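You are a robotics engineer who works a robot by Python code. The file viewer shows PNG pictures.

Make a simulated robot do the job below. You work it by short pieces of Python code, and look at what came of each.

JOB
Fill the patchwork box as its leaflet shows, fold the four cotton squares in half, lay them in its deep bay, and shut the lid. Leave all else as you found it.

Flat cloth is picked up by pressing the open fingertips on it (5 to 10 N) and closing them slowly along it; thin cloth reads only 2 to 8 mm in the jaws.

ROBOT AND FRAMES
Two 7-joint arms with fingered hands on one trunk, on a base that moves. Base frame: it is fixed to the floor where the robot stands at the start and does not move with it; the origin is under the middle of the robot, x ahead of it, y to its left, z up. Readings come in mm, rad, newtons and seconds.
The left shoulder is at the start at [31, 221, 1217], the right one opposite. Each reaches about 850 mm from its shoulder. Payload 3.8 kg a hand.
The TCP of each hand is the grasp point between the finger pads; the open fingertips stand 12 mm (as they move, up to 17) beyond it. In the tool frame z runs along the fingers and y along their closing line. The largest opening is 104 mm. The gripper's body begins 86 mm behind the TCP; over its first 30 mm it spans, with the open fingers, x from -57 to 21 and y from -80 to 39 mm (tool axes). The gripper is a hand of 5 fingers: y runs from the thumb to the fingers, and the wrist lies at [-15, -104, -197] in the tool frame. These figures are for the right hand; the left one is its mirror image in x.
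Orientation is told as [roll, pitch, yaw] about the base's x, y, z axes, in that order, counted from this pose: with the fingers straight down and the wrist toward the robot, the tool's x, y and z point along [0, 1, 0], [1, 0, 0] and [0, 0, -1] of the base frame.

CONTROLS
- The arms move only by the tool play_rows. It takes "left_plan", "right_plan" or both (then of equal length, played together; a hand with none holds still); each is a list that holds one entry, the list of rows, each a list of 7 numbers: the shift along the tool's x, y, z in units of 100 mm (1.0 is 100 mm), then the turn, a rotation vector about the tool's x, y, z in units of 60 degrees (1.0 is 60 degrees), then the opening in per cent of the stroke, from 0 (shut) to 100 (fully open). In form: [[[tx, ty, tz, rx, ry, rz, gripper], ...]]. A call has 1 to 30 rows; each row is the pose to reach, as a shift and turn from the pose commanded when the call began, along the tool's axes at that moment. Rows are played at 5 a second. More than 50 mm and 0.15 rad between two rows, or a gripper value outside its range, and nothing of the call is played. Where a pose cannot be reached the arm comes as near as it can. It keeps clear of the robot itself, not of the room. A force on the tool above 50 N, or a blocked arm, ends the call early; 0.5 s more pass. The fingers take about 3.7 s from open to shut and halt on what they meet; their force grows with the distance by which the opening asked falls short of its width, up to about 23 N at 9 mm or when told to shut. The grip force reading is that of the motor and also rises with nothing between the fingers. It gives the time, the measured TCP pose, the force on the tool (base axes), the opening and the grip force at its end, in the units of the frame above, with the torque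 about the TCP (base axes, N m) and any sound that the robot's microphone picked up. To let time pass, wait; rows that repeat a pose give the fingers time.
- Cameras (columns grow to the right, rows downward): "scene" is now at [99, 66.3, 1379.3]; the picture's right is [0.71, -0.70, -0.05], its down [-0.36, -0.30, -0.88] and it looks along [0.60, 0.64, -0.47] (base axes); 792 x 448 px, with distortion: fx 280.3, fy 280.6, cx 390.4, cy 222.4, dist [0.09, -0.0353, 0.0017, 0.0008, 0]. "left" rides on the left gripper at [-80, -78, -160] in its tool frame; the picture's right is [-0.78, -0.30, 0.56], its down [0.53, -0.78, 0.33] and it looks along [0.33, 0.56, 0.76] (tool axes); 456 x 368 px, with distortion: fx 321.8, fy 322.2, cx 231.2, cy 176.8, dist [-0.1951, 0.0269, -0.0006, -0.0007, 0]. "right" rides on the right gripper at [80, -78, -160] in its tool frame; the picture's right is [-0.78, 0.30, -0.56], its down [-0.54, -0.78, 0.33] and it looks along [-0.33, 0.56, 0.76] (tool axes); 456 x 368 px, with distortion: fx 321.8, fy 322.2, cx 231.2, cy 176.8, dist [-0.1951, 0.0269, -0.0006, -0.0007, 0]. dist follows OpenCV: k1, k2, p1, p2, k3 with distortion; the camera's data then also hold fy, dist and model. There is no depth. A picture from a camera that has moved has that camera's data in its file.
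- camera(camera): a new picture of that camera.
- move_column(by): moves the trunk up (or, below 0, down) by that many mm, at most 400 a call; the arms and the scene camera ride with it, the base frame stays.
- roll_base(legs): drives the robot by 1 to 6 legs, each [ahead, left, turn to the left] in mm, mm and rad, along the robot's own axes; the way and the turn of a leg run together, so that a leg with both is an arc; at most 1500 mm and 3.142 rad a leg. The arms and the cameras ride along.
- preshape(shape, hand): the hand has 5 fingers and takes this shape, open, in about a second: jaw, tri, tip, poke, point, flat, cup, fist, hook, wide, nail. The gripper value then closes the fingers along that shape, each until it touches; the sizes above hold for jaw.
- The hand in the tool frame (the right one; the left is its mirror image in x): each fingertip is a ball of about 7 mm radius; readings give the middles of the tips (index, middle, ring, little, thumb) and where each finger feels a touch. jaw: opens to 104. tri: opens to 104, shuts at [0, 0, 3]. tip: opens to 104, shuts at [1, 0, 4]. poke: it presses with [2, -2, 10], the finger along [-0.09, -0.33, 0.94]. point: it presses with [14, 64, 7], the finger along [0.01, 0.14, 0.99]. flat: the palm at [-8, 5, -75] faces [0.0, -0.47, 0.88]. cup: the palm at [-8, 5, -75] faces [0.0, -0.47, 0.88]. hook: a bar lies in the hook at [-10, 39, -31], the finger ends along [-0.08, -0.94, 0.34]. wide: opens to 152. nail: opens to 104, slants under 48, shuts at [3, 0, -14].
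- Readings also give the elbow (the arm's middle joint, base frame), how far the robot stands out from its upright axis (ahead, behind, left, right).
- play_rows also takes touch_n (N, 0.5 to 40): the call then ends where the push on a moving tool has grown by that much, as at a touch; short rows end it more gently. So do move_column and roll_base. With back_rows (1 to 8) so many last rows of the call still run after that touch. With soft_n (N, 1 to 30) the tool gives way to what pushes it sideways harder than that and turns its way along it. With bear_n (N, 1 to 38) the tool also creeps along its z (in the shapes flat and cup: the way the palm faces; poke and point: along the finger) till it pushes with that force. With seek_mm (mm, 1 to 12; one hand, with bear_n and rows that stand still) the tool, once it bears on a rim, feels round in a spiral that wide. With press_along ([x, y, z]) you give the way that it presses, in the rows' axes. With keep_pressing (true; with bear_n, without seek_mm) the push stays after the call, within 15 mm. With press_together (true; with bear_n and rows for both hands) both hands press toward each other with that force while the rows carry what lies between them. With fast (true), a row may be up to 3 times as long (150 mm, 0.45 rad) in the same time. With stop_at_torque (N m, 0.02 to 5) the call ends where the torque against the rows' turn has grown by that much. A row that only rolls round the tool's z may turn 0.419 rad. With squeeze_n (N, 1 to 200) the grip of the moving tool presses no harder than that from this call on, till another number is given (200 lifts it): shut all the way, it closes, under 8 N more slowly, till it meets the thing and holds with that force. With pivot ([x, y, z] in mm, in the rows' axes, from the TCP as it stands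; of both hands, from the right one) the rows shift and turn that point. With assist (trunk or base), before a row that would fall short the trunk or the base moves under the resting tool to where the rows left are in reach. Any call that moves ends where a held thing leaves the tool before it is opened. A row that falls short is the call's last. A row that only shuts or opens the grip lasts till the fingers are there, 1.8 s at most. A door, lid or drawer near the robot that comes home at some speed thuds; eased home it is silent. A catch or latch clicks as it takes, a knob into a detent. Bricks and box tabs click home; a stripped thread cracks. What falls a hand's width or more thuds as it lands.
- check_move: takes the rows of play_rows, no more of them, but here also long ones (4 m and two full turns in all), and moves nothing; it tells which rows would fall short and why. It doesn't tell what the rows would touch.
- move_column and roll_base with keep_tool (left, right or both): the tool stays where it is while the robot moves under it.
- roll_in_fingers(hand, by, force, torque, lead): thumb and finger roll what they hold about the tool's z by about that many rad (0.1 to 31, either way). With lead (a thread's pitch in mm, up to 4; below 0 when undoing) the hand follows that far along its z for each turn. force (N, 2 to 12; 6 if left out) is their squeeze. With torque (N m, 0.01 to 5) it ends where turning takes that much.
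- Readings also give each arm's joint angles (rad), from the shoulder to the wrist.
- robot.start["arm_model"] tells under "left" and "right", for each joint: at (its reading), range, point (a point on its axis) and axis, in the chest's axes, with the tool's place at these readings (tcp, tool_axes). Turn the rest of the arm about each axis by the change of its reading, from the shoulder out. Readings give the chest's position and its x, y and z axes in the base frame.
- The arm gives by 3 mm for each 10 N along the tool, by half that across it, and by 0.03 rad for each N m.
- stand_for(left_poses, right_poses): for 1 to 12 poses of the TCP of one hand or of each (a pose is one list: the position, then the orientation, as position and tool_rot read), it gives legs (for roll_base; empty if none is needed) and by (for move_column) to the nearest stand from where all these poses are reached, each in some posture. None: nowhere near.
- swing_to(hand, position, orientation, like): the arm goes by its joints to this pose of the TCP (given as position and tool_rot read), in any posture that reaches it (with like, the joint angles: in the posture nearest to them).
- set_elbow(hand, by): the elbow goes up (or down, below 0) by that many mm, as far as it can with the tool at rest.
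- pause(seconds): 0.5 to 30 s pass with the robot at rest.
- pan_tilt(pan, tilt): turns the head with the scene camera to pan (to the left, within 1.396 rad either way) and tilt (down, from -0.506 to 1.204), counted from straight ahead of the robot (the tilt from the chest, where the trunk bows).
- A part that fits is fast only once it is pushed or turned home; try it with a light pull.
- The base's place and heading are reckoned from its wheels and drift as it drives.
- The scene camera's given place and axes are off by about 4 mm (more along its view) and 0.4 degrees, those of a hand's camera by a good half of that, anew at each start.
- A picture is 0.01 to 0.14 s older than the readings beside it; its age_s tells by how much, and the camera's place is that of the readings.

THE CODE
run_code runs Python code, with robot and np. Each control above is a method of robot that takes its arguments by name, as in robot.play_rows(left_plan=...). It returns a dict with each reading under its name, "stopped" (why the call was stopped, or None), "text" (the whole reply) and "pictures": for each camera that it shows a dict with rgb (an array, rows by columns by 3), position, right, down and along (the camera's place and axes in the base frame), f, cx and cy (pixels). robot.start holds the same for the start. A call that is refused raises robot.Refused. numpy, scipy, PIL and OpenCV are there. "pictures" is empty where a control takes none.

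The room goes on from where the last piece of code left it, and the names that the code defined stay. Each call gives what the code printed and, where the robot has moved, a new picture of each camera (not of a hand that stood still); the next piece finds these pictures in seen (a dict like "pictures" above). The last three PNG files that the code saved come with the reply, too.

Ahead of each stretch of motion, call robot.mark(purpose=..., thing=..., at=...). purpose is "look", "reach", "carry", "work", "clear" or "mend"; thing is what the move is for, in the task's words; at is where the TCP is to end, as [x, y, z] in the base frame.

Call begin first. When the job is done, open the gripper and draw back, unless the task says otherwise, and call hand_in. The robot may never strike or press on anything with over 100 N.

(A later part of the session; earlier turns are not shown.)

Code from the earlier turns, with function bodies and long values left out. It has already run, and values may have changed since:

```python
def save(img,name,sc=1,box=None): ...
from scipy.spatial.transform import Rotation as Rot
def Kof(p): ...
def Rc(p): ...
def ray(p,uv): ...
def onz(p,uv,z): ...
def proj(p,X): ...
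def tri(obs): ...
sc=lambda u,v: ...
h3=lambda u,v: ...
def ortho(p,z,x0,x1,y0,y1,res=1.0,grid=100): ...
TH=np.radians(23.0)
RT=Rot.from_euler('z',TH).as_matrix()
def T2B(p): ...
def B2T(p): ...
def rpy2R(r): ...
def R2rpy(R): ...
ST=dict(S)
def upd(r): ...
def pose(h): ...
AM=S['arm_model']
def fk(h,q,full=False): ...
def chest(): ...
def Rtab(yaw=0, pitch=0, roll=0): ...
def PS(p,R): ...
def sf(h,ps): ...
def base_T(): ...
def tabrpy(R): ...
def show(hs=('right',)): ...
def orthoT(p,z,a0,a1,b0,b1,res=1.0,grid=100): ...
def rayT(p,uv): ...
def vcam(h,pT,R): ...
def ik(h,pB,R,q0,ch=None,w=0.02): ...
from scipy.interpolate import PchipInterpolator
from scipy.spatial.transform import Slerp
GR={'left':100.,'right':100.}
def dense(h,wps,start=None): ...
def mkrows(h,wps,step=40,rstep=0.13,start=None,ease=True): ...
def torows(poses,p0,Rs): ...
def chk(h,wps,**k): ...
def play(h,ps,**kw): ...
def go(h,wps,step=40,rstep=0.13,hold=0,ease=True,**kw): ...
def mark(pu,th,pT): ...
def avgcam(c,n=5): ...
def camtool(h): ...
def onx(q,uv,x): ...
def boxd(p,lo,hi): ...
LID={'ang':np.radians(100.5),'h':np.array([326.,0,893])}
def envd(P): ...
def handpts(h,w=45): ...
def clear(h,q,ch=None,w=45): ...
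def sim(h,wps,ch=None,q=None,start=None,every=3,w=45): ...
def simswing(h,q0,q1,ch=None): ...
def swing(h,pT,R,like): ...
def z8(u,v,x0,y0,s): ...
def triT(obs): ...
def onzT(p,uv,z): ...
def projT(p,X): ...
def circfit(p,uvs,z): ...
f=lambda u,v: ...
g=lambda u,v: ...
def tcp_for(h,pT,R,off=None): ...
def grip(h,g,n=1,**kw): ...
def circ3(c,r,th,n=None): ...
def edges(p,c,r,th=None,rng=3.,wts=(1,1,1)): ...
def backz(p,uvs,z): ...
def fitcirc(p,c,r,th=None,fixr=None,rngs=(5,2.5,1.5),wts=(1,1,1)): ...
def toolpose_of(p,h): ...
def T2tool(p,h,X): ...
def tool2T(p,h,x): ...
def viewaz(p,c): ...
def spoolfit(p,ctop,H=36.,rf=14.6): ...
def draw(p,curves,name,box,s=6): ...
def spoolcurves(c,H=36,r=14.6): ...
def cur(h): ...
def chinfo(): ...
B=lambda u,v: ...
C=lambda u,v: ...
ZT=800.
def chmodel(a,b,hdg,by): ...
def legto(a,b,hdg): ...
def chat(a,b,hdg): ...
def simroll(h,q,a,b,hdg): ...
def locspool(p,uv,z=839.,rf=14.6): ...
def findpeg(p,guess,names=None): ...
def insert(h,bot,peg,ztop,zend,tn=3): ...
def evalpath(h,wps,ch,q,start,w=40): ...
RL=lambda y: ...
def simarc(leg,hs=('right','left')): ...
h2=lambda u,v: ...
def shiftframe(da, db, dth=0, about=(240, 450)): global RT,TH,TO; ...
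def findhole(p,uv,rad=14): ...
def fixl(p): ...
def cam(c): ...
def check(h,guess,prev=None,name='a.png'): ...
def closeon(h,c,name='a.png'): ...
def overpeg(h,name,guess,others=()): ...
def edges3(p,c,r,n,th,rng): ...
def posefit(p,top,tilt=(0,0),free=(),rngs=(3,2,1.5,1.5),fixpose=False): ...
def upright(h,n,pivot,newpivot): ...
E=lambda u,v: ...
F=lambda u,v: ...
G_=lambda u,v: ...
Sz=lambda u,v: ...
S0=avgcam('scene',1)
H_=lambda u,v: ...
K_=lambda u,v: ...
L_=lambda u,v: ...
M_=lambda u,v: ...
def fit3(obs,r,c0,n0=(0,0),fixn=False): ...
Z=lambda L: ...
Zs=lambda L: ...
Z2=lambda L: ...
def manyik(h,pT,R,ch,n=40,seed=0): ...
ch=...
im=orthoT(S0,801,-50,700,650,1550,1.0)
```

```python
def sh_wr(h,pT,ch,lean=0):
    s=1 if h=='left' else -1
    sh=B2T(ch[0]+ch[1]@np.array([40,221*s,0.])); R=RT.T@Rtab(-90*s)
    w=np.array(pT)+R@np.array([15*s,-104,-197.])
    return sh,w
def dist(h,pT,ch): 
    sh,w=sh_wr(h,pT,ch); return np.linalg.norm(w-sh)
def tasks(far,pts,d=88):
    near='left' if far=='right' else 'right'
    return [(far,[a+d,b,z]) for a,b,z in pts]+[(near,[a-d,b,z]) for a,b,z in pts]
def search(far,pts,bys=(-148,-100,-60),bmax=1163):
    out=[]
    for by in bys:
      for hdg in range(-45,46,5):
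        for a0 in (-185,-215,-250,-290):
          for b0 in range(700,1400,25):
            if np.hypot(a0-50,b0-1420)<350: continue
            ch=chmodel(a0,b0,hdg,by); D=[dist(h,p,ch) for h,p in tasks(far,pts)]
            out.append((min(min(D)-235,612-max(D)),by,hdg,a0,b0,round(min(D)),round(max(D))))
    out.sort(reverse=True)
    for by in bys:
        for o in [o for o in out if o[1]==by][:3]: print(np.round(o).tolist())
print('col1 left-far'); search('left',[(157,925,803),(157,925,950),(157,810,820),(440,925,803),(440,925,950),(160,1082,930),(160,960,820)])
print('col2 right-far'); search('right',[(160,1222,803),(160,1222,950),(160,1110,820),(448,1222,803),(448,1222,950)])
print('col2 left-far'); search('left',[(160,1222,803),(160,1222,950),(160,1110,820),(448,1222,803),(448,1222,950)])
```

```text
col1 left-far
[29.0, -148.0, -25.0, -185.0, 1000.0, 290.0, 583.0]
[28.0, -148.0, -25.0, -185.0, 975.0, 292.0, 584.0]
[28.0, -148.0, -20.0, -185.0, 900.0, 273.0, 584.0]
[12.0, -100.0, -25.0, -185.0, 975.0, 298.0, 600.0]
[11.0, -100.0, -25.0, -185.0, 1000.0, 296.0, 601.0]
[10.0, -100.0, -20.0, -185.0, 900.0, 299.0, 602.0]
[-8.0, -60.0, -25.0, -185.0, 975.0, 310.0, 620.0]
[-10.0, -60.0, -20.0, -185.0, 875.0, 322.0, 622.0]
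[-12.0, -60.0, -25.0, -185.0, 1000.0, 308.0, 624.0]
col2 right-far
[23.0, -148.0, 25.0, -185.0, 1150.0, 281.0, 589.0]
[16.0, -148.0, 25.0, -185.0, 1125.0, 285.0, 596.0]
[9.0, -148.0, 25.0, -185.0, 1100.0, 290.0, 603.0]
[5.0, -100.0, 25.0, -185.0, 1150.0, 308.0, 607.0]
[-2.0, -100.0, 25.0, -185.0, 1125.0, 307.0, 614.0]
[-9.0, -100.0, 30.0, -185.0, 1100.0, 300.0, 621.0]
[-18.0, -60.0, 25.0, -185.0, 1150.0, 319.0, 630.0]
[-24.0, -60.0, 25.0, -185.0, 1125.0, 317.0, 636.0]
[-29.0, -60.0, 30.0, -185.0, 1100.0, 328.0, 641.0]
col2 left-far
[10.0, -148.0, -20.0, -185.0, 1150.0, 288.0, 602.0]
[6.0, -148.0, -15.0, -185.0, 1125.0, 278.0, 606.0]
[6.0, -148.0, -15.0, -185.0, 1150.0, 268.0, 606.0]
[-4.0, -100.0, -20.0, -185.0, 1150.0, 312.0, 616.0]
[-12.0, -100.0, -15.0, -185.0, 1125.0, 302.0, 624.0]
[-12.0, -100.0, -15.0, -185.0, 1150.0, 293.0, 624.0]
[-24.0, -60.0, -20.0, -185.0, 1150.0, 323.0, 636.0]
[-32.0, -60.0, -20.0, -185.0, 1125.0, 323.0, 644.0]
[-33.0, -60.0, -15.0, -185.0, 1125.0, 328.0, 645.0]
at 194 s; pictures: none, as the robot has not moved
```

```python
HS=('left','right')
def rows2(keys,step=40,rstep=0.13,ease=True,start=None,n=None):
    # keys: list of {hand:(pT,R,g)}; missing -> hold
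    P={};Rr={};G={}
    for h in HS:
        p0,R0_=start[h][:2] if start else pose(h)
        P[h]=[B2T(p0)];Rr[h]=[R0_];G[h]=[start[h][2] if start else GR[h]]
        for k in keys:
            w=k.get(h,(None,None,None)); w=tuple(w)+(None,)*(3-len(w))
            P[h].append(np.array(w[0],float) if w[0] is not None else P[h][-1]); Rr[h].append(w[1] if w[1] is not None else Rr[h][-1]); G[h].append(w[2] if w[2] is not None else G[h][-1])
    d=[max([1.]+[max(np.linalg.norm(P[h][i+1]-P[h][i]),300*Rot.from_matrix(Rr[h][i].T@Rr[h][i+1]).magnitude()) for h in HS]) for i in range(len(keys))]
    s=np.r_[0,np.cumsum(d)]; f={h:PchipInterpolator(s,np.array(P[h])) for h in HS}; sl={h:Slerp(s,Rot.from_matrix(np.array(Rr[h]))) for h in HS}
    ss=np.linspace(0,s[-1],600); cost=1e-9
    for h in HS:
        X=f[h](ss); Q=sl[h](ss); cost=np.maximum(cost,np.maximum(np.linalg.norm(np.diff(X,axis=0),axis=1)/step,(Q[:-1].inv()*Q[1:]).magnitude()/rstep))
    C=np.r_[0,np.cumsum(cost)]; tot=C[-1]
    if n is None:
        n=max(1,int(np.ceil(tot-1e-6)))
        if ease and n>=3: n=int(np.ceil(tot+1))
    w=np.ones(n)
    if ease and n>=3: w[0]=.55; w[-1]=.45
    sk=np.clip(np.interp(np.cumsum(w)/w.sum()*tot,C,ss),0,s[-1])
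    return {h:[(T2B(f[h](x)),sl[h](x).as_matrix(),float(np.interp(x,s,G[h]))) for x in sk] for h in HS}
def play2(ps,**kw):
    n=len(ps['left'])
    for i in range(0,n,30):
        r=upd(robot.play_rows(**{h+'_plan':[torows(ps[h][i:i+30],*pose(h))] for h in HS},**kw))
        for h in HS: GR[h]=ps[h][i:i+30][-1][2]
        if r['stopped']: print('STOPPED',r['stopped']); break
    return r
def go2(keys,step=40,rstep=.13,ease=True,hold=0,**kw):
    ps=rows2(keys,step,rstep,ease)
    for h in HS: ps[h]+=[ps[h][-1]]*hold
    return play2(ps,**kw)
def bodypts(h,q,ch,w=50):
    c,Rch=ch; t,R,P,A=fk(h,q,True)
    seg=lambda a,b,r:[(a+(b-a)*s,r) for s in np.linspace(0,1,8)]
    L=seg(P[1],P[3],52)[3:]+[(P[3],72)]+seg(P[3],P[5],40)+[(P[5],48),(P[6],42)]
    hp,hr=handpts(h,w)
    return np.array([p for p,_ in L]+[t+R@p for p in hp]),np.r_[[r for _,r in L],hr]
def selfd(q,ch):
    A,ra=bodypts('left',q['left'],ch);B,rb=bodypts('right',q['right'],ch)
    d=(np.linalg.norm(A[:,None]-B[None],axis=2)-ra[:,None]-rb[None]).min()
    dc=[(boxd(X,[-100,-140,-260],[120,140,60])-r).min() for X,r in ((A,ra),(B,rb))]
    return round(d),round(dc[0]),round(dc[1])
def sim2(keys,ch=None,q=None,start=None,verbose=False,w=50,**kw):
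    ch=ch or chest(); q=dict(q) if q else {h:np.array(ST[h+'_joint angles']) for h in HS}
    ps=rows2(keys,start=start,**kw); st={h:dict(e=0,arm=(999,),hand=(999,),q4=[9,0],q6=0,dq=0) for h in HS}; sd=np.array([999]*3)
    for i in range(len(ps['left'])):
        line=[]
        for h in HS:
            p,R,g=ps[h][i]; q0=q[h]; q[h],e,er,el,wr=ik(h,p,R,q[h],ch); cl=clear(h,q[h],ch,w); s=st[h]
            s['e']=max(s['e'],round(e)); s['arm']=min(s['arm'],cl[0]); s['q4']=[min(s['q4'][0],round(float(q[h][3]),2)),max(s['q4'][1],round(float(q[h][3]),2))]; s['q6']=max(s['q6'],round(abs(float(q[h][5])),2)); s['dq']=max(s['dq'],round(float(np.abs(q[h]-q0).max()),2))
            if cl[1][1]!='table': s['hand']=min(s['hand'],cl[1])
            s['el']=el.round().tolist(); line+=[B2T(p).round().tolist(),el.round().tolist(),cl]
        x=selfd(q,ch); sd=np.minimum(sd,x)
        if verbose: print(i,line,x)
    for h in HS: print('  ',h,st[h],np.round(q[h],2).tolist())
    print('   self',sd,'rows',len(ps['left']))
    return q,{h:ps[h][-1] for h in HS}
def K(a,b,z,g=None,d=88,lean=0,tilt=0,skew=0):
    # left hand far, right hand near; lean>0: fingers point to +a; tilt>0: fingers point to -b
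    out={}
    for h,s in (('left',1),('right',-1)):
        Rx=Rot.from_euler('z',TH).as_matrix()
        M=Rot.from_euler('z',skew,degrees=True).as_matrix()@Rot.from_euler('y',-lean,degrees=True).as_matrix()@Rot.from_euler('x',-tilt,degrees=True).as_matrix()
        R=Rx@M@Rx.T@Rtab(-90*s)
        out[h]=(np.array([a+s*d*np.cos(np.radians(skew)),b+s*d*np.sin(np.radians(skew)),z]),R,g)
    return out
k=K(157,925,803,50,lean=10,tilt=10); print(RT.T@k['left'][1][:,2],RT.T@k['right'][1][:,2])
def init2(k,ch,seed=None):
    q={};
    for h in HS:
        q[h],e,er,el,wr=ik(h,T2B(k[h][0]),k[h][1],(seed or {}).get(h,[0.9,1.1,-0.6,2.1,1.4,-1.2,-0.4]),ch); print('  init',h,round(e),el.round(),np.round(q[h],2))
    return q,{h:(T2B(k[h][0]),k[h][1],k[h][2] or 50) for h in HS}
for stand in ((-190,1075,-20),(-215,1075,-20)):
    ch=chat(*stand); print(stand)
    q,s=init2(K(157,925,900,50),ch)
    for nm,keys in (('orange',[K(157,925,803),K(157,928,940),K(157,810,820),K(157,805,860)]),('teal',[K(160,1222,860),K(160,1222,803),K(160,1228,940),K(160,1110,820),K(160,1105,860)]),
       ('pink',[K(448,1222,860,lean=10),K(448,1222,803,lean=10),K(400,1260,950,lean=5),K(230,1382,940),K(230,1260,820),K(230,1255,860)]),
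       ('purple',[K(440,925,860,lean=10),K(440,925,803,lean=10),K(400,960,950,lean=5),K(230,1082,940),K(230,960,820),K(230,955,860)])):
        print(nm); q,s=sim2(keys,ch,q,s)
```

```text
[ 0.17 -0.17 -0.97] [ 0.17 -0.17 -0.97]
(-190, 1075, -20)
  init left 0 [ 223. 1311.  931.] [ 1.24  0.58 -0.8   2.05  1.29 -1.48 -0.03]
  init right 0 [-87. 594. 931.] [ 1.12  0.8  -0.72  2.42  1.77 -1.54 -0.46]
orange
   left {'e': 0, 'arm': (23, 'table'), 'hand': (16, 'box', 6), 'q4': [1.7, 2.06], 'q6': 1.55, 'dq': 0.09, 'el': [224.0, 1210.0, 927.0]} [1.31, 0.25, -0.99, 1.7, 1.1, -1.38, -0.03]
   right {'e': 0, 'arm': (44, 'box'), 'hand': (24, 'box', 8), 'q4': [2.31, 2.43], 'q6': 1.6, 'dq': 0.14, 'el': [-199.0, 561.0, 963.0]} [0.79, 1.18, -0.46, 2.31, 1.93, -1.51, -0.95]
   self [80 57 50] rows 13
teal
   left {'e': 0, 'arm': (43, 'table'), 'hand': (37, 'box', 6), 'q4': [1.77, 2.34], 'q6': 1.41, 'dq': 0.52, 'el': [115.0, 1494.0, 1132.0]} [-0.11, 1.86, 0.3, 2.32, 2.06, -0.75, -0.57]
   right {'e': 0, 'arm': (-62, 'box'), 'hand': (999,), 'q4': [1.93, 2.43], 'q6': 1.57, 'dq': 0.14, 'el': [24.0, 725.0, 888.0]} [1.17, 0.21, -1.14, 2.26, 1.26, -1.5, -0.11]
   self [ 80  64 -24] rows 22
pink
   left {'e': 0, 'arm': (62, 'table'), 'hand': (999,), 'q4': [1.1, 2.26], 'q6': 1.92, 'dq': 0.21, 'el': [61.0, 1509.0, 946.0]} [0.05, 1.15, 0.46, 2.01, 1.8, -1.55, -0.88]
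   right {'e': 53, 'arm': (-66, 'box'), 'hand': (999,), 'q4': [0.85, 2.18], 'q6': 1.5, 'dq': 0.65, 'el': [103.0, 827.0, 1087.0]} [1.95, -0.21, -1.64, 1.65, 1.74, -0.83, -0.1]
   self [ 65 126 -25] rows 25
purple
   left {'e': 0, 'arm': (26, 'table'), 'hand': (999,), 'q4': [0.82, 2.01], 'q6': 1.63, 'dq': 0.45, 'el': [208.0, 1325.0, 908.0]} [1.11, 0.6, -0.69, 1.87, 1.28, -1.47, -0.31]
   right {'e': 0, 'arm': (44, 'lid'), 'hand': (999,), 'q4': [1.33, 2.16], 'q6': 1.26, 'dq': 0.14, 'el': [-40.0, 587.0, 1062.0]} [1.86, 0.79, -1.6, 2.16, 1.97, -1.02, -0.66]
   self [59 62  8] rows 27
(-215, 1075, -20)
  init left 0 [ 200. 1309.  934.] [ 1.25  0.58 -0.79  1.96  1.31 -1.48 -0.1 ]
  init right 0 [-96. 602. 929.] [ 1.15  0.74 -0.74  2.33  1.75 -1.57 -0.49]
orange
   left {'e': 0, 'arm': (26, 'table'), 'hand': (16, 'box', 6), 'q4': [1.62, 1.98], 'q6': 1.54, 'dq': 0.09, 'el': [201.0, 1208.0, 932.0]} [1.33, 0.24, -0.97, 1.62, 1.13, -1.36, -0.1]
   right {'e': 0, 'arm': (43, 'box'), 'hand': (24, 'box', 8), 'q4': [2.23, 2.34], 'q6': 1.62, 'dq': 0.13, 'el': [-196.0, 567.0, 948.0]} [0.88, 1.08, -0.53, 2.23, 1.89, -1.56, -0.93]
   self [80 57 72] rows 13
teal
   left {'e': 0, 'arm': (47, 'table'), 'hand': (37, 'box', 6), 'q4': [1.69, 2.24], 'q6': 1.4, 'dq': 0.42, 'el': [101.0, 1481.0, 1148.0]} [-0.18, 1.94, 0.34, 2.23, 2.18, -0.72, -0.68]
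   right {'e': 0, 'arm': (-43, 'box'), 'hand': (999,), 'q4': [1.85, 2.34], 'q6': 1.55, 'dq': 0.12, 'el': [4.0, 727.0, 893.0]} [1.19, 0.2, -1.13, 2.18, 1.28, -1.49, -0.17]
   self [ 80  64 -22] rows 22
pink
   left {'e': 0, 'arm': (99, 'table'), 'hand': (999,), 'q4': [0.89, 2.16], 'q6': 1.84, 'dq': 0.23, 'el': [52.0, 1517.0, 989.0]} [0.07, 1.32, 0.35, 1.91, 1.91, -1.42, -0.95]
   right {'e': 67, 'arm': (-47, 'box'), 'hand': (999,), 'q4': [0.8, 2.1], 'q6': 1.48, 'dq': 0.4, 'el': [80.0, 830.0, 1056.0]} [1.82, -0.22, -1.57, 1.56, 1.68, -0.94, -0.18]
   self [ 67 117 -25] rows 25
purple
   left {'e': 0, 'arm': (31, 'table'), 'hand': (999,), 'q4': [0.51, 1.91], 'q6': 1.64, 'dq': 0.45, 'el': [188.0, 1318.0, 914.0]} [1.15, 0.58, -0.69, 1.77, 1.3, -1.47, -0.37]
   right {'e': 0, 'arm': (44, 'lid'), 'hand': (999,), 'q4': [1.17, 2.06], 'q6': 1.34, 'dq': 0.15, 'el': [-51.0, 596.0, 1036.0]} [1.73, 0.73, -1.47, 2.06, 1.91, -1.11, -0.67]
   self [59 51  9] rows 27
at 194 s; pictures: none, as the robot has not moved
```

```python
def simelbow(h,q,ch,zt):
    c,Rch=ch; t,R=fk(h,q); pB=Rch@t+c; RB=Rch@R; q=np.array(q,float)
    for it in range(400):
        t,Rq,P,A=fk(h,q,True); z=(Rch@P[3]+c)[2]
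        if abs(z-zt)<3: break
        J=np.vstack([np.cross(A,t-P).T/300,A.T]); n=np.linalg.svd(J)[2][-1]
        z2=(Rch@fk(h,q+n*.01,True)[2][3]+c)[2]
        if (z2-z)*(zt-z)<0: n=-n
        q=ik(h,pB,RB,q+n*.02,ch)[0]
    return q
by=-100
def seq(stand,parts,q=None,s=None,first=None,zel=(1000,1010)):
    ch=chmodel(*stand,by); print('== stand',stand)
    if q is None:
        q,s=init2(first,ch)
        q={'left':simelbow('left',q['left'],ch,zel[0]),'right':simelbow('right',q['right'],ch,zel[1])}; print({h:np.round(q[h],2).tolist() for h in HS})
    else:
        s={}
        for h in HS:
            t,R=fk(h,q[h]); s[h]=(ch[1]@t+ch[0],ch[1]@R,50)
    for nm,keys in parts:
        print(nm); q,s=sim2(keys,ch,q,s)
    return q,s
q,s=seq((-190,950,-22),[('orange',[K(157,925,803),K(157,928,940),K(157,810,820),K(157,805,870)]),
  ('purple',[K(440,925,870,lean=7),K(440,925,803,lean=7),K(420,935,950,lean=5),K(240,1082,945),K(230,960,820),K(230,955,870)])],first=K(157,925,900,50))
q,s=seq((-190,1150,-20),[('teal',[K(160,1222,860),K(160,1222,803),K(160,1228,940),K(160,1110,820),K(160,1105,860)]),
       ('pink',[K(448,1222,860,lean=7),K(448,1222,803,lean=7),K(420,1240,950,lean=5),K(230,1382,940),K(230,1260,820),K(230,1255,860)])],q)
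```

```text
== stand (-190, 950, -22)
  init left 0 [ 147. 1326. 1009.] [ 0.84  1.12 -0.6   2.25  1.52 -1.24 -0.28]
  init right 0 [-32. 555. 942.] [ 1.09  0.38 -1.08  2.29  1.36 -1.48 -0.27]
{'left': [0.81, 1.1, -0.56, 2.25, 1.51, -1.26, -0.28], 'right': [1.37, 0.48, -1.29, 2.29, 1.5, -1.24, -0.24]}
orange
   left {'e': 0, 'arm': (67, 'table'), 'hand': (16, 'box', 6), 'q4': [2.02, 2.26], 'q6': 1.35, 'dq': 0.12, 'el': [189.0, 1210.0, 952.0]} [0.99, 0.67, -0.83, 2.03, 1.19, -1.33, -0.14]
   right {'e': 0, 'arm': (41, 'box'), 'hand': (28, 'box', 8), 'q4': [2.22, 2.34], 'q6': 1.28, 'dq': 0.13, 'el': [-126.0, 452.0, 1016.0]} [1.25, 0.91, -1.19, 2.34, 1.69, -1.22, -0.65]
   self [ 80 100  35] rows 13
purple
   left {'e': 0, 'arm': (83, 'table'), 'hand': (27, 'box', 5), 'q4': [0.91, 2.01], 'q6': 1.54, 'dq': 0.23, 'el': [144.0, 1317.0, 987.0]} [0.75, 1.05, -0.5, 2.0, 1.54, -1.29, -0.55]
   right {'e': 0, 'arm': (36, 'box'), 'hand': (38, 'box', 7), 'q4': [0.99, 2.27], 'q6': 1.35, 'dq': 0.22, 'el': [16.0, 557.0, 1015.0]} [1.42, 0.32, -1.39, 1.97, 1.53, -1.15, -0.39]
   self [65 90 19] rows 26
== stand (-190, 1150, -20)
teal
   left {'e': 0, 'arm': (83, 'table'), 'hand': (999,), 'q4': [2.07, 2.28], 'q6': 1.31, 'dq': 0.35, 'el': [139.0, 1497.0, 956.0]} [0.76, 0.91, -0.6, 2.18, 1.33, -1.31, -0.31]
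   right {'e': 0, 'arm': (46, 'box'), 'hand': (999,), 'q4': [2.01, 2.31], 'q6': 1.22, 'dq': 0.14, 'el': [-33.0, 697.0, 1013.0]} [1.37, 0.63, -1.4, 2.31, 1.48, -1.11, -0.32]
   self [ 80 123  -1] rows 14
pink
   left {'e': 0, 'arm': (89, 'table'), 'hand': (999,), 'q4': [0.86, 2.12], 'q6': 1.67, 'dq': 0.52, 'el': [86.0, 1569.0, 1001.0]} [0.37, 1.19, -0.13, 1.99, 1.7, -1.31, -0.79]
   right {'e': 1, 'arm': (56, 'box'), 'hand': (999,), 'q4': [0.75, 2.24], 'q6': 1.26, 'dq': 0.26, 'el': [79.0, 836.0, 1116.0]} [1.82, 0.03, -1.75, 1.8, 1.71, -0.75, -0.22]
   self [ 65  98 -17] rows 26
at 194 s; pictures: none, as the robot has not moved
```

```python
print(LID,ZT)
def envd(P):
    P=np.atleast_2d(P); out={}
    u=np.array([-np.cos(LID['ang']),0,np.sin(LID['ang'])]); n=np.array([u[2],0,-u[0]])
    Q=np.stack([(P-LID['h'])@u,P[:,1],(P-LID['h'])@n],1)
    out['lid']=boxd(Q,[0,345,-3],[300,725,9]); out['handle']=boxd(Q,[255,495,0],[285,585,48])
    out['box']=np.min([boxd(P,[31,345,ZT],[326,353,885]),boxd(P,[31,715,ZT],[326,723,885]),boxd(P,[31,345,ZT],[39,723,885]),boxd(P,[319,345,ZT],[326,723,885])],0)
    out['tray']=np.min([boxd(P,[39,353,ZT],[319,540,850]),boxd(P,[60,360,ZT],[310,522,877])],0)
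    out['table']=boxd(P,[0,0,ZT-30],[800,1470,ZT]); out['wall']=805-P[:,0]; out['fence']=1650-P[:,1]
    u=np.array([155,0,250.]);u/=np.linalg.norm(u);n=np.array([u[2],0,-u[0]]);o=np.array([595,0,ZT])
    out['leaflet']=boxd(np.stack([(P-o)@u,P[:,1],(P-o)@n],1),[0,470,0],[297,888,150])
    return out
q,s=seq((-190,1150,-20),[('pink',[K(448,1222,860,lean=7),K(448,1222,803,lean=7),K(435,1228,950,lean=7),K(425,1110,820,lean=7),K(425,1105,870,lean=7)]),
  ('teal',[K(160,1222,870),K(160,1222,803),K(160,1228,940),K(160,1110,820),K(160,1105,860)]),
  ('pink2',[K(425,1115,860,lean=7),K(425,1115,803,lean=7),K(400,1115,960,lean=7),K(190,1020,1020)])],first=K(157,1125,900,50))
bay=lambda:[K(175,760,1020,lean=5),K(175,705,1005,lean=5),K(175,700,935,lean=5),K(175,585,828,lean=5),K(175,590,930,lean=5)]
for st in ((-215,900,-15),(-240,880,-10)):
    parts=[('bay',bay())]
    for nm,a,b in (('teal',160,1115),('purple',200,965),('orange',157,815)):
        parts+=[(nm,[K(a,700,930),K(a,b,900),K(a,b,803),K(a,b,950)]),('bay',bay())]
    seq(st,parts,q)
```

```text
{'ang': np.float64(1.7540558982543013), 'h': array([326.,   0., 893.])} 800.0
== stand (-190, 1150, -20)
  init left 0 [ 145. 1521.  998.] [ 0.89  1.05 -0.64  2.23  1.5  -1.28 -0.28]
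  init right 0 [-26. 752. 942.] [ 1.08  0.42 -1.06  2.31  1.36 -1.48 -0.25]
{'left': [0.89, 1.05, -0.64, 2.23, 1.5, -1.28, -0.28], 'right': [1.36, 0.52, -1.27, 2.31, 1.49, -1.23, -0.22]}
pink
   left {'e': 0, 'arm': (57, 'fence'), 'hand': (999,), 'q4': [0.86, 2.16], 'q6': 1.53, 'dq': 0.23, 'el': [223.0, 1372.0, 1012.0]} [1.32, 0.53, -0.76, 1.02, 1.4, -1.34, -1.02]
   right {'e': 0, 'arm': (56, 'box'), 'hand': (999,), 'q4': [0.76, 2.24], 'q6': 1.27, 'dq': 0.26, 'el': [59.0, 815.0, 1024.0]} [1.45, 0.12, -1.23, 1.24, 1.61, -1.25, -0.96]
   self [65 88 -4] rows 20
teal
   left {'e': 0, 'arm': (-21, 'fence'), 'hand': (999,), 'q4': [1.16, 2.28], 'q6': 1.34, 'dq': 0.23, 'el': [141.0, 1500.0, 963.0]} [0.78, 0.93, -0.63, 2.18, 1.35, -1.28, -0.31]
   right {'e': 0, 'arm': (36, 'box'), 'hand': (999,), 'q4': [1.35, 2.31], 'q6': 1.29, 'dq': 0.17, 'el': [-38.0, 702.0, 995.0]} [1.29, 0.62, -1.33, 2.31, 1.44, -1.18, -0.33]
   self [66 95 -1] rows 19
pink2
   left {'e': 0, 'arm': (84, 'fence'), 'hand': (999,), 'q4': [0.97, 2.1], 'q6': 1.61, 'dq': 0.21, 'el': [224.0, 1376.0, 1016.0]} [1.33, 0.54, -0.7, 1.87, 1.42, -1.61, -0.12]
   right {'e': 0, 'arm': (48, 'box'), 'hand': (999,), 'q4': [1.18, 2.24], 'q6': 1.48, 'dq': 0.19, 'el': [-44.0, 675.0, 1061.0]} [1.5, 0.72, -0.93, 2.19, 1.96, -1.48, -0.43]
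   self [65 86 39] rows 20
== stand (-215, 900, -15)
bay
   left {'e': 0, 'arm': (34, 'lid'), 'hand': (-9, 'tray', 3), 'q4': [1.22, 1.84], 'q6': 1.6, 'dq': 0.14, 'el': [166.0, 990.0, 1018.0]} [1.41, -0.03, -1.01, 1.27, 1.09, -1.31, -0.25]
   right {'e': 0, 'arm': (75, 'tray'), 'hand': (2, 'box', 3), 'q4': [2.13, 2.32], 'q6': 1.46, 'dq': 0.14, 'el': [-222.0, 375.0, 1083.0]} [1.08, 1.42, -0.78, 2.16, 2.11, -1.37, -1.18]
   self [69 27 84] rows 13
teal
   left {'e': 0, 'arm': (51, 'lid'), 'hand': (32, 'lid', 10), 'q4': [1.37, 2.12], 'q6': 1.47, 'dq': 0.4, 'el': [-28.0, 1364.0, 1203.0]} [0.55, 1.93, -0.43, 2.02, 2.47, -1.09, -1.24]
   right {'e': 0, 'arm': (26, 'box'), 'hand': (34, 'box', 0), 'q4': [1.66, 2.35], 'q6': 1.36, 'dq': 0.16, 'el': [75.0, 700.0, 1039.0]} [1.49, -0.27, -1.31, 1.7, 1.3, -1.29, 0.05]
   self [71 35  0] rows 21
bay
   left {'e': 144, 'arm': (91, 'lid'), 'hand': (15, 'box', 0), 'q4': [1.75, 2.07], 'q6': 1.09, 'dq': 0.53, 'el': [185.0, 1167.0, 1164.0]} [-1.12, 2.54, 1.33, 1.89, 1.64, -0.57, -0.02]
   right {'e': 0, 'arm': (67, 'tray'), 'hand': (1, 'tray', 7), 'q4': [1.76, 2.32], 'q6': 1.6, 'dq': 0.15, 'el': [-217.0, 379.0, 1050.0]} [0.73, 1.32, -0.39, 2.16, 2.03, -1.46, -1.13]
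   self [69 91  0] rows 20
purple
   left {'e': 101, 'arm': (75, 'lid'), 'hand': (8, 'lid', 10), 'q4': [1.69, 1.95], 'q6': 1.02, 'dq': 0.12, 'el': [88.0, 1319.0, 1157.0]} [-0.87, 1.93, 1.11, 1.94, 2.16, -1.02, -0.75]
   right {'e': 0, 'arm': (-21, 'box'), 'hand': (34, 'box', 0), 'q4': [1.95, 2.2], 'q6': 1.56, 'dq': 0.16, 'el': [45.0, 588.0, 982.0]} [1.28, 0.13, -1.07, 1.99, 1.36, -1.49, -0.16]
   self [80 91 44] rows 17
bay
   left {'e': 143, 'arm': (91, 'lid'), 'hand': (15, 'box', 0), 'q4': [1.76, 1.96], 'q6': 1.01, 'dq': 0.32, 'el': [185.0, 1167.0, 1164.0]} [-1.12, 2.54, 1.33, 1.89, 1.64, -0.57, -0.02]
   right {'e': 0, 'arm': (28, 'box'), 'hand': (4, 'tray', 7), 'q4': [2.03, 2.32], 'q6': 1.72, 'dq': 0.14, 'el': [-206.0, 392.0, 1004.0]} [0.58, 1.15, -0.18, 2.16, 1.92, -1.61, -1.07]
   self [70 91 48] rows 17
orange
   left {'e': 99, 'arm': (92, 'lid'), 'hand': (29, 'box', 1), 'q4': [1.82, 1.96], 'q6': 0.79, 'dq': 0.12, 'el': [152.0, 1227.0, 1197.0]} [-0.9, 2.34, 1.15, 1.96, 2.06, -0.77, -0.35]
   right {'e': 0, 'arm': (29, 'box'), 'hand': (30, 'box', 2), 'q4': [2.21, 2.36], 'q6': 1.62, 'dq': 0.14, 'el': [-45.0, 479.0, 952.0]} [1.04, 0.57, -0.74, 2.34, 1.57, -1.62, -0.31]
   self [80 91 63] rows 13
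bay
   left {'e': 142, 'arm': (91, 'lid'), 'hand': (15, 'box', 1), 'q4': [1.77, 1.93], 'q6': 0.98, 'dq': 0.32, 'el': [185.0, 1167.0, 1164.0]} [-1.12, 2.54, 1.33, 1.89, 1.64, -0.57, -0.02]
   right {'e': 0, 'arm': (30, 'box'), 'hand': (3, 'box', 3), 'q4': [2.13, 2.33], 'q6': 1.75, 'dq': 0.13, 'el': [-202.0, 397.0, 993.0]} [0.57, 1.11, -0.14, 2.16, 1.89, -1.65, -1.05]
   self [69 91 63] rows 14
== stand (-240, 880, -10)
bay
   left {'e': 0, 'arm': (33, 'lid'), 'hand': (-9, 'tray', 3), 'q4': [1.07, 1.8], 'q6': 1.6, 'dq': 0.14, 'el': [127.0, 979.0, 1030.0]} [1.44, -0.11, -1.01, 1.13, 1.14, -1.29, -0.38]
   right {'e': 0, 'arm': (69, 'tray'), 'hand': (3, 'box', 0), 'q4': [2.15, 2.32], 'q6': 1.46, 'dq': 0.15, 'el': [-216.0, 355.0, 1094.0]} [1.07, 1.49, -0.78, 2.18, 2.12, -1.3, -1.15]
   self [68 17 91] rows 13
teal
   left {'e': 0, 'arm': (51, 'lid'), 'hand': (32, 'lid', 10), 'q4': [1.23, 1.94], 'q6': 1.54, 'dq': 0.16, 'el': [-23.0, 1349.0, 1049.0]} [0.7, 1.31, -0.25, 1.84, 1.97, -1.54, -0.97]
   right {'e': 0, 'arm': (27, 'box'), 'hand': (34, 'box', 0), 'q4': [1.58, 2.33], 'q6': 1.33, 'dq': 0.16, 'el': [69.0, 699.0, 1041.0]} [1.5, -0.25, -1.29, 1.62, 1.29, -1.28, 0.03]
   self [71 26  2] rows 21
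bay
   left {'e': 0, 'arm': (32, 'lid'), 'hand': (-9, 'tray', 3), 'q4': [1.06, 1.89], 'q6': 1.64, 'dq': 0.16, 'el': [129.0, 981.0, 1034.0]} [1.46, -0.1, -1.04, 1.13, 1.17, -1.27, -0.38]
   right {'e': 0, 'arm': (67, 'tray'), 'hand': (1, 'tray', 7), 'q4': [1.68, 2.32], 'q6': 1.56, 'dq': 0.16, 'el': [-213.0, 357.0, 1073.0]} [0.7, 1.42, -0.39, 2.18, 2.07, -1.36, -1.11]
   self [69 18  9] rows 20
purple
   left {'e': 0, 'arm': (23, 'lid'), 'hand': (-1, 'lid', 14), 'q4': [1.18, 1.77], 'q6': 1.56, 'dq': 0.11, 'el': [75.0, 1260.0, 1005.0]} [1.13, 0.86, -0.61, 1.76, 1.65, -1.56, -0.67]
   right {'e': 0, 'arm': (-21, 'box'), 'hand': (34, 'box', 0), 'q4': [1.89, 2.19], 'q6': 1.52, 'dq': 0.18, 'el': [47.0, 585.0, 986.0]} [1.29, 0.15, -1.05, 1.93, 1.34, -1.48, -0.16]
   self [71 26 46] rows 17
bay
   left {'e': 0, 'arm': (33, 'lid'), 'hand': (-9, 'tray', 3), 'q4': [1.07, 1.79], 'q6': 1.58, 'dq': 0.14, 'el': [130.0, 982.0, 1036.0]} [1.47, -0.1, -1.05, 1.13, 1.18, -1.27, -0.37]
   right {'e': 0, 'arm': (32, 'box'), 'hand': (4, 'tray', 7), 'q4': [1.98, 2.32], 'q6': 1.69, 'dq': 0.14, 'el': [-205.0, 367.0, 1025.0]} [0.51, 1.25, -0.12, 2.18, 1.95, -1.51, -1.04]
   self [69 18 51] rows 17
orange
   left {'e': 0, 'arm': (53, 'lid'), 'hand': (29, 'box', 0), 'q4': [1.23, 1.82], 'q6': 1.48, 'dq': 0.17, 'el': [120.0, 1176.0, 996.0]} [1.25, 0.55, -0.82, 1.81, 1.44, -1.48, -0.35]
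   right {'e': 0, 'arm': (27, 'box'), 'hand': (30, 'box', 2), 'q4': [2.23, 2.34], 'q6': 1.59, 'dq': 0.15, 'el': [-35.0, 468.0, 959.0]} [1.06, 0.6, -0.75, 2.31, 1.54, -1.59, -0.28]
   self [71 28 74] rows 13
bay
   left {'e': 0, 'arm': (34, 'lid'), 'hand': (-9, 'tray', 3), 'q4': [1.07, 1.78], 'q6': 1.53, 'dq': 0.14, 'el': [130.0, 982.0, 1036.0]} [1.47, -0.1, -1.05, 1.13, 1.18, -1.27, -0.37]
   right {'e': 0, 'arm': (30, 'box'), 'hand': (3, 'box', 3), 'q4': [2.15, 2.32], 'q6': 1.7, 'dq': 0.14, 'el': [-203.0, 369.0, 1016.0]} [0.49, 1.22, -0.1, 2.18, 1.93, -1.54, -1.03]
   self [69 18 73] rows 14
at 194 s; pictures: none, as the robot has not moved
```

```python
def carryK(k,frm,to,dz=0):
    # pose that, held by the body at stand 'to', equals k at stand 'frm'
    d=np.radians(to[2]-frm[2]); Rz=Rot.from_euler('z',d).as_matrix(); out={}
    for h,(p,R,g) in k.items():
        out[h]=(np.array([to[0],to[1],dz])+Rz@(np.array(p)-[frm[0],frm[1],0]),Rz@R,g)
    return out
def here():
    (a,b),h=base_T(); return (a,b,h)
S1=(-190,950,-22)
kk=carryK(K(157,925,975,50),S1,here(),-50)
for h in HS: print(h,kk[h][0],tabrpy(kk[h][1]))
p,R=cur('right'); pl_,Rl=cur('left')
keys=[{'right':(p+[0,0,40],R,52)},{'right':([40,492,932],Rtab(118,0,-8),50),'left':(pl_*.6+kk['left'][0]*.4,Rtab(-5,0,3),55)},kk]
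q,s=sim2(keys,verbose=True)
ch=chmodel(*here(),-100); 
for h in HS:
    q[h],e,er,el,wr=ik(h,s[h][0]+[0,0,50],s[h][1],q[h],ch); print(h,e,el,q[h])
a0,b0,h0=here()
for t in np.linspace(0,1,6):
    ch=chmodel(a0+(S1[0]-a0)*t,b0+(S1[1]-b0)*t,h0+(S1[2]-h0)*t,-100); print(round(t,1),[clear(h,q[h],ch) for h in HS])
print(legto(*S1)); 
seq(S1,[('orange',[K(157,925,803),K(157,928,940),K(157,810,820),K(157,805,870)]),
  ('purple',[K(440,925,870,lean=7),K(440,925,803,lean=7),K(420,935,950,lean=5),K(240,1082,945),K(230,960,820),K(230,955,870)])],q);
```

```text
left [-26.17 636.09 925.  ] [-33.6   0.    0. ]
right [-123.57  489.49  925.  ] [146.4   0.    0. ]
0 [[-66.0, 705.0, 984.0], [-470.0, 779.0, 1099.0], ((262, 'box'), (107, 'box', 0)), [91.0, 500.0, 879.0], [162.0, 95.0, 926.0], ((54, 'table'), (-7, 'tray', 2))] (183, 121, 111)
1 [[-65.0, 703.0, 983.0], [-472.0, 778.0, 1096.0], ((260, 'box'), (105, 'box', 0)), [87.0, 500.0, 908.0], [170.0, 110.0, 937.0], ((65, 'table'), (20, 'tray', 0))] (166, 118, 108)
2 [[-57.0, 690.0, 971.0], [-469.0, 780.0, 1096.0], ((247, 'box'), (92, 'box', 0)), [65.0, 495.0, 926.0], [175.0, 125.0, 943.0], ((71, 'table'), (29, 'box', 0))] (136, 111, 91)
3 [[-50.0, 676.0, 960.0], [-464.0, 781.0, 1099.0], ((232, 'box'), (79, 'box', 1)), [38.0, 492.0, 932.0], [176.0, 141.0, 945.0], ((73, 'table'), (37, 'box', 1))] (109, 106, 75)
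4 [[-43.0, 666.0, 951.0], [-457.0, 783.0, 1105.0], ((219, 'box'), (67, 'box', 1)), [6.0, 491.0, 932.0], [175.0, 158.0, 942.0], ((70, 'table'), (37, 'box', 2))] (95, 104, 63)
5 [[-37.0, 655.0, 942.0], [-448.0, 786.0, 1111.0], ((206, 'box'), (56, 'box', 1)), [-30.0, 490.0, 931.0], [173.0, 181.0, 940.0], ((68, 'table'), (52, 'box', 2))] (80, 106, 48)
6 [[-32.0, 647.0, 934.0], [-438.0, 788.0, 1118.0], ((195, 'box'), (47, 'box', 1)), [-68.0, 490.0, 929.0], [167.0, 207.0, 937.0], ((65, 'table'), (79, 'box', 2))] (77, 109, 31)
7 [[-28.0, 639.0, 928.0], [-428.0, 790.0, 1123.0], ((184, 'box'), (40, 'box', 1)), [-106.0, 490.0, 927.0], [159.0, 234.0, 934.0], ((50, 'box'), (111, 'box', 2))] (84, 114, 14)
8 [[-26.0, 636.0, 925.0], [-423.0, 791.0, 1125.0], ((180, 'box'), (37, 'box', 1)), [-124.0, 489.0, 925.0], [154.0, 246.0, 933.0], ((39, 'box'), (126, 'box', 2))] (80, 116, 6)
   left {'e': 0, 'arm': (180, 'box'), 'hand': (37, 'box', 1), 'q4': [2.29, 2.43], 'q6': 1.3, 'dq': 0.14, 'el': [-423.0, 791.0, 1125.0]} [-0.49, 1.88, 0.93, 2.29, 2.02, -0.91, -0.3]
   right {'e': 0, 'arm': (39, 'box'), 'hand': (-7, 'tray', 2), 'q4': [2.29, 2.32], 'q6': 1.56, 'dq': 0.09, 'el': [154.0, 246.0, 933.0]} [1.33, 0.3, -0.98, 2.31, 1.54, -1.55, -0.11]
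   self [ 77 104   6] rows 9
left 0.006785313659965623 [-425.42  780.54 1184.77] [-0.55  1.93  0.91  2.23  2.06 -0.89 -0.35]
right 0.002543841851551382 [146.48 233.26 989.47] [ 1.29  0.31 -0.98  2.26  1.56 -1.54 -0.15]
0.0 [((224, 'box'), (83, 'box', 1)), ((81, 'box'), (149, 'box', 2))]
0.2 [((207, 'box'), (80, 'box', 2)), ((50, 'box'), (110, 'box', 2))]
0.4 [((229, 'box'), (82, 'box', 0)), ((33, 'box'), (86, 'box', 2))]
0.6 [((220, 'lid'), (107, 'box', 0)), ((40, 'tray'), (81, 'box', 2))]
0.8 [((225, 'lid'), (139, 'lid', 6)), ((34, 'box'), (119, 'box', 2))]
1.0 [((241, 'fence'), (164, 'table', 1)), ((36, 'box'), (164, 'table', 1))]
[175.4054530393361, 674.9168438834288, -0.9835467074800566]
== stand (-190, 950, -22)
orange
   left {'e': 0, 'arm': (115, 'table'), 'hand': (23, 'box', 6), 'q4': [2.02, 2.26], 'q6': 0.85, 'dq': 0.13, 'el': [219.0, 1203.0, 1210.0]} [-0.85, 2.45, 0.87, 2.03, 1.86, -0.46, -0.09]
   right {'e': 0, 'arm': (18, 'box'), 'hand': (36, 'box', 7), 'q4': [2.22, 2.34], 'q6': 1.51, 'dq': 0.13, 'el': [-131.0, 473.0, 967.0]} [0.99, 0.82, -0.94, 2.34, 1.59, -1.39, -0.64]
   self [80 99 28] rows 15
purple
   left {'e': 14, 'arm': (125, 'table'), 'hand': (35, 'box', 5), 'q4': [0.98, 2.01], 'q6': 1.07, 'dq': 0.37, 'el': [165.0, 1303.0, 1212.0]} [-0.53, 2.13, 0.45, 2.0, 2.38, -0.58, -0.9]
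   right {'e': 0, 'arm': (-1, 'box'), 'hand': (45, 'box', 7), 'q4': [0.99, 2.27], 'q6': 1.46, 'dq': 0.22, 'el': [3.0, 578.0, 963.0]} [1.21, 0.26, -1.21, 1.97, 1.39, -1.34, -0.41]
   self [63 94 12] rows 26
at 194 s; pictures: none, as the robot has not moved
```

```python
p,R=cur('right')
tgt=np.array([70,497,940.])
keys=[{'right':(p+[0,0,40],R,52)},{'right':(tgt,Rtab(114,0,-6),50)}]
q,s=sim2(keys)
ch=chmodel(*here(),-100)
for h in HS:
    q[h],e,er,el,wr=ik(h,s[h][0]+[0,0,50],s[h][1],q[h],ch); print(h,e,el,q[h])
a0,b0,h0=here()
leg=legto(*S1); x,y,th=ST['robot x, y, heading']
for t in np.linspace(.05,1,9):
    w=leg[2]*t; V=np.array([[np.sin(w),-(1-np.cos(w))],[1-np.cos(w),np.sin(w)]])/w
    d=Rot.from_euler('z',th).as_matrix()[:2,:2]@V@(np.array(leg[:2])*t); b=B2T([x+d[0],y+d[1],0]); hdg=np.degrees(th+w-TH)
    ch=chmodel(b[0],b[1],hdg,-100); print(b[:2].round(),round(hdg),[clear(h,q[h],ch) for h in HS])
```

```text
left {'e': 0, 'arm': (262, 'box'), 'hand': (107, 'box', 0), 'q4': [2.43, 2.43], 'q6': 1.3, 'dq': 0, 'el': [-470.0, 779.0, 1099.0]} [-0.24, 1.69, 0.98, 2.43, 1.58, -1.3, 0.59]
   right {'e': 0, 'arm': (52, 'table'), 'hand': (-7, 'tray', 2), 'q4': [2.22, 2.31], 'q6': 1.53, 'dq': 0.13, 'el': [178.0, 138.0, 951.0]} [1.29, 0.67, -0.74, 2.22, 1.43, -1.53, -0.1]
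   self [160 121 102] rows 4
left 0.005649435875911802 [-476.3   768.44 1160.81] [-0.3   1.73  0.93  2.38  1.57 -1.25  0.57]
right 0.003917501184468847 [ 169.07  131.9  1005.7 ] [ 1.25  0.66 -0.77  2.17  1.43 -1.52 -0.13]
[-299.  321.] 32 [((300, 'box'), (149, 'box', 0)), ((134, 'table'), (94, 'box', 0))]
[-318.  401.] 25 [((293, 'box'), (148, 'box', 0)), ((134, 'table'), (94, 'box', 0))]
[-328.  483.] 18 [((295, 'box'), (163, 'box', 0)), ((112, 'box'), (96, 'box', 0))]
[-329.  566.] 11 [((305, 'box'), (186, 'box', 0)), ((85, 'box'), (99, 'box', 0))]
[-319.  648.] 5 [((323, 'box'), (210, 'box', 0)), ((65, 'box'), (98, 'box', 0))]
[-300.  729.] -2 [((326, 'table'), (223, 'table', 0)), ((61, 'box'), (93, 'box', 0))]
[-272.  807.] -9 [((291, 'fence'), (223, 'table', 0)), ((70, 'box'), (96, 'box', 0))]
[-235.  881.] -15 [((242, 'fence'), (223, 'table', 0)), ((78, 'box'), (95, 'box', 2))]
[-190.  950.] -22 [((205, 'fence'), (223, 'table', 0)), ((83, 'box'), (97, 'box', 2))]
at 194 s; pictures: none, as the robot has not moved
```

```python
p,R=cur('right')
mark('clear','pincushion',tgt)
go('right',[(p+[0,0,40],R,52),(tgt,Rtab(114,0,-6),50)])
Sbox=avgcam('scene',3); Rbox=avgcam('right',3)
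S1=(-200,950,-22)
mark('reach','cotton square',[70,925,803])
upd(robot.move_column(by=48))
upd(robot.roll_base(legs=[legto(*S1)]))
upd(robot.pan_tilt(pan=0.4,tilt=0.68))
show(HS); print(ST['stands out'])
Sc=avgcam('scene',4); save(Sc['rgb'],'s.png',2)
save(Sbox['rgb'],'b.png',3,(0,130,480,400))
```

```text
stopped: None | t 202.0 | base (array([-196.86,  957.45]), np.float64(-22.5)) | chest [-176.06  945.04 1118.9 ] | travel [-193.0, 263.0]
left [ 272.15  996.93 1032.5 ] ypr [-44.72   0.17   4.93] w 61.5 gf 0.0 F [-0.17 -0.15  0.1 ] elbow [  81.43 1376.09 1206.1 ] q [0.105, 1.864, 0.459, 2.382, 1.634, -1.093, 0.578]
right [172.93 769.09 988.2 ] ypr [57.27  0.   -5.9 ] w 52.4 gf 0.0 F [0.47 0.34 0.4 ] elbow [-82.19 496.93 997.  ] q [1.182, 0.634, -0.724, 2.155, 1.396, -1.546, -0.159]
[490.0, 390.0, 570.0, 450.0]
at 202 s; pictures: scene, right, left, s.png, b.png
```

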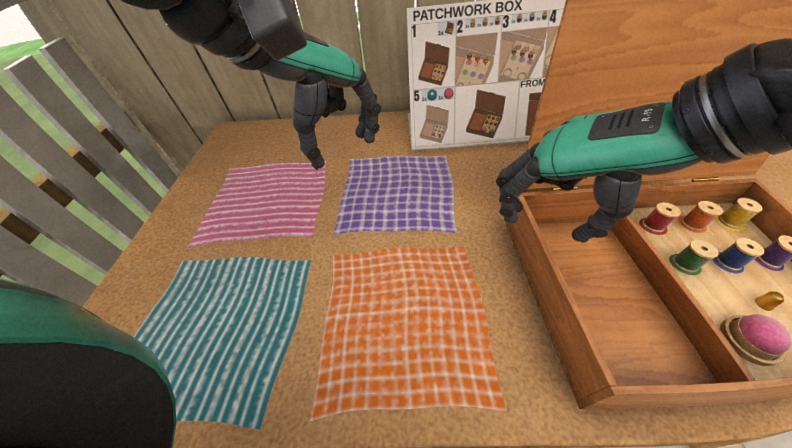

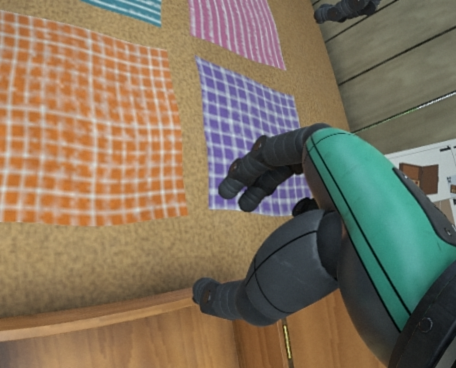

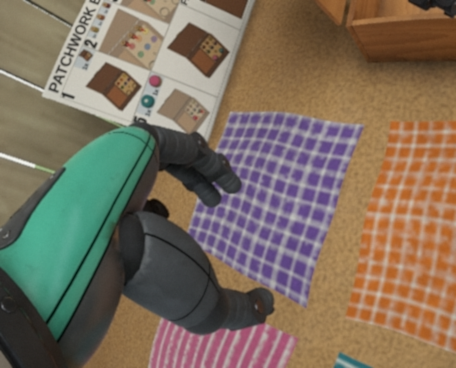

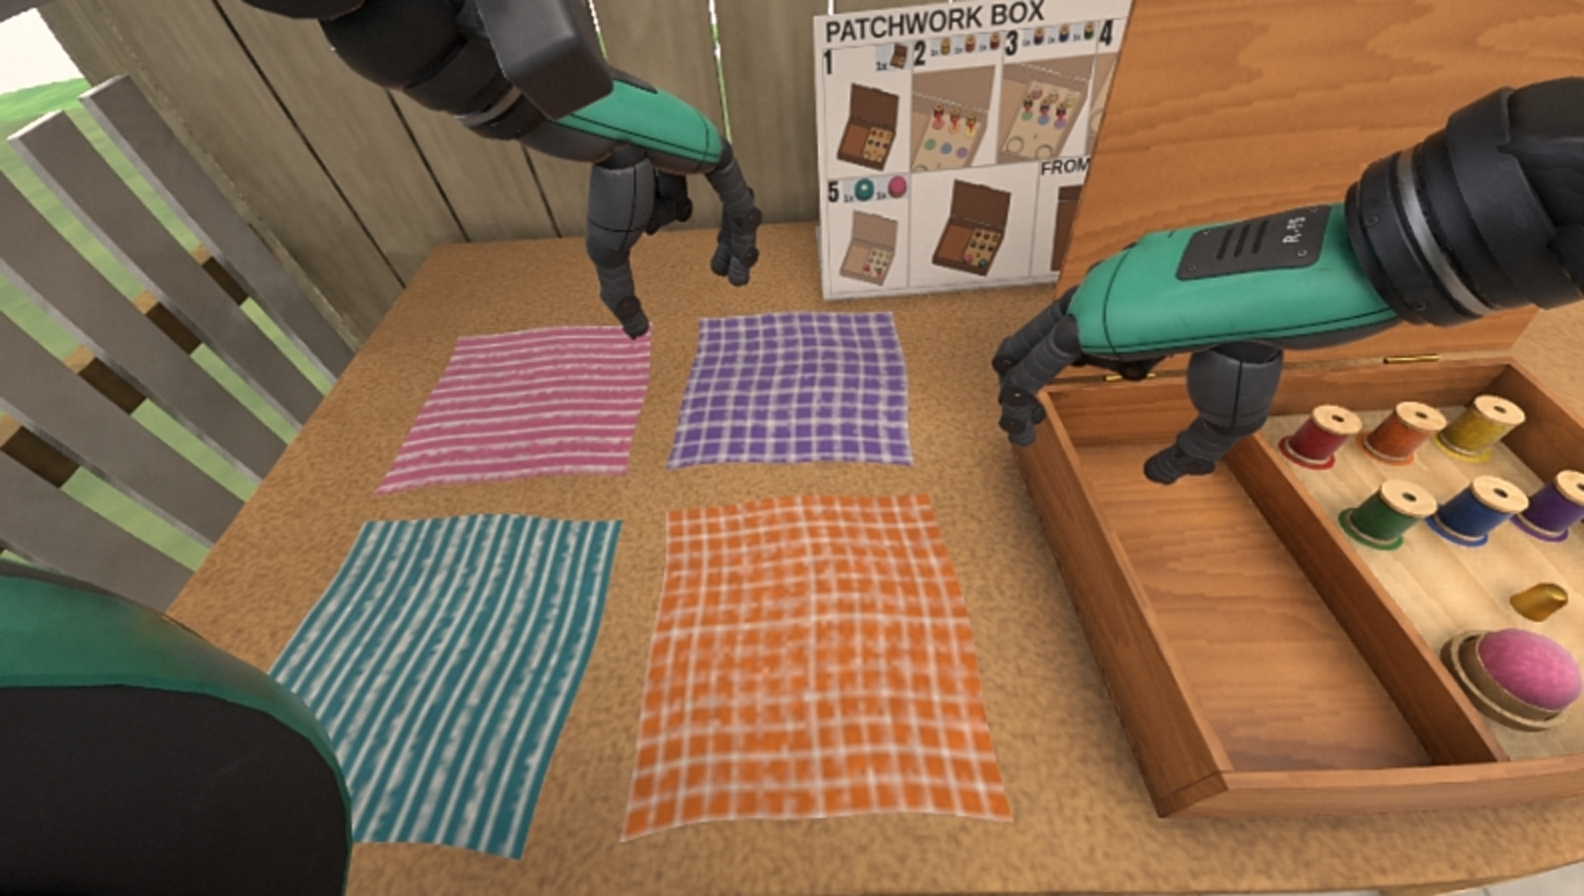

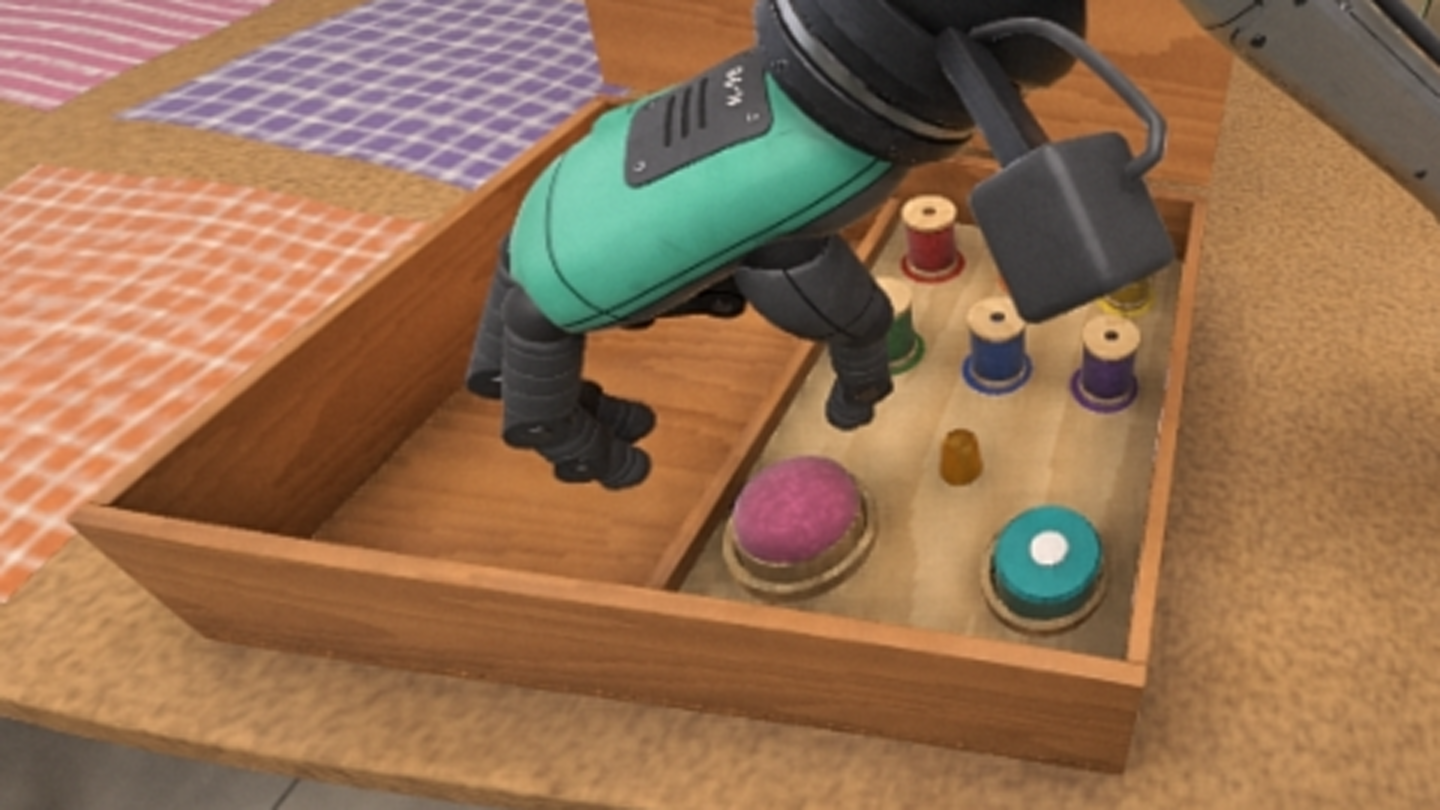

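```python
Rc1=avgcam('right',4); Lc1=avgcam('left',4)
save(orthoT(Sc,802,-30,640,680,1500,0.8,50),'o.png')
save(orthoT(Rc1,802,-30,640,680,1200,0.8,50),'or.png')
save(orthoT(Lc1,802,-30,640,680,1200,0.8,50),'ol.png')
```

```text
at 202 s; pictures: o.png, or.png, ol.png
```

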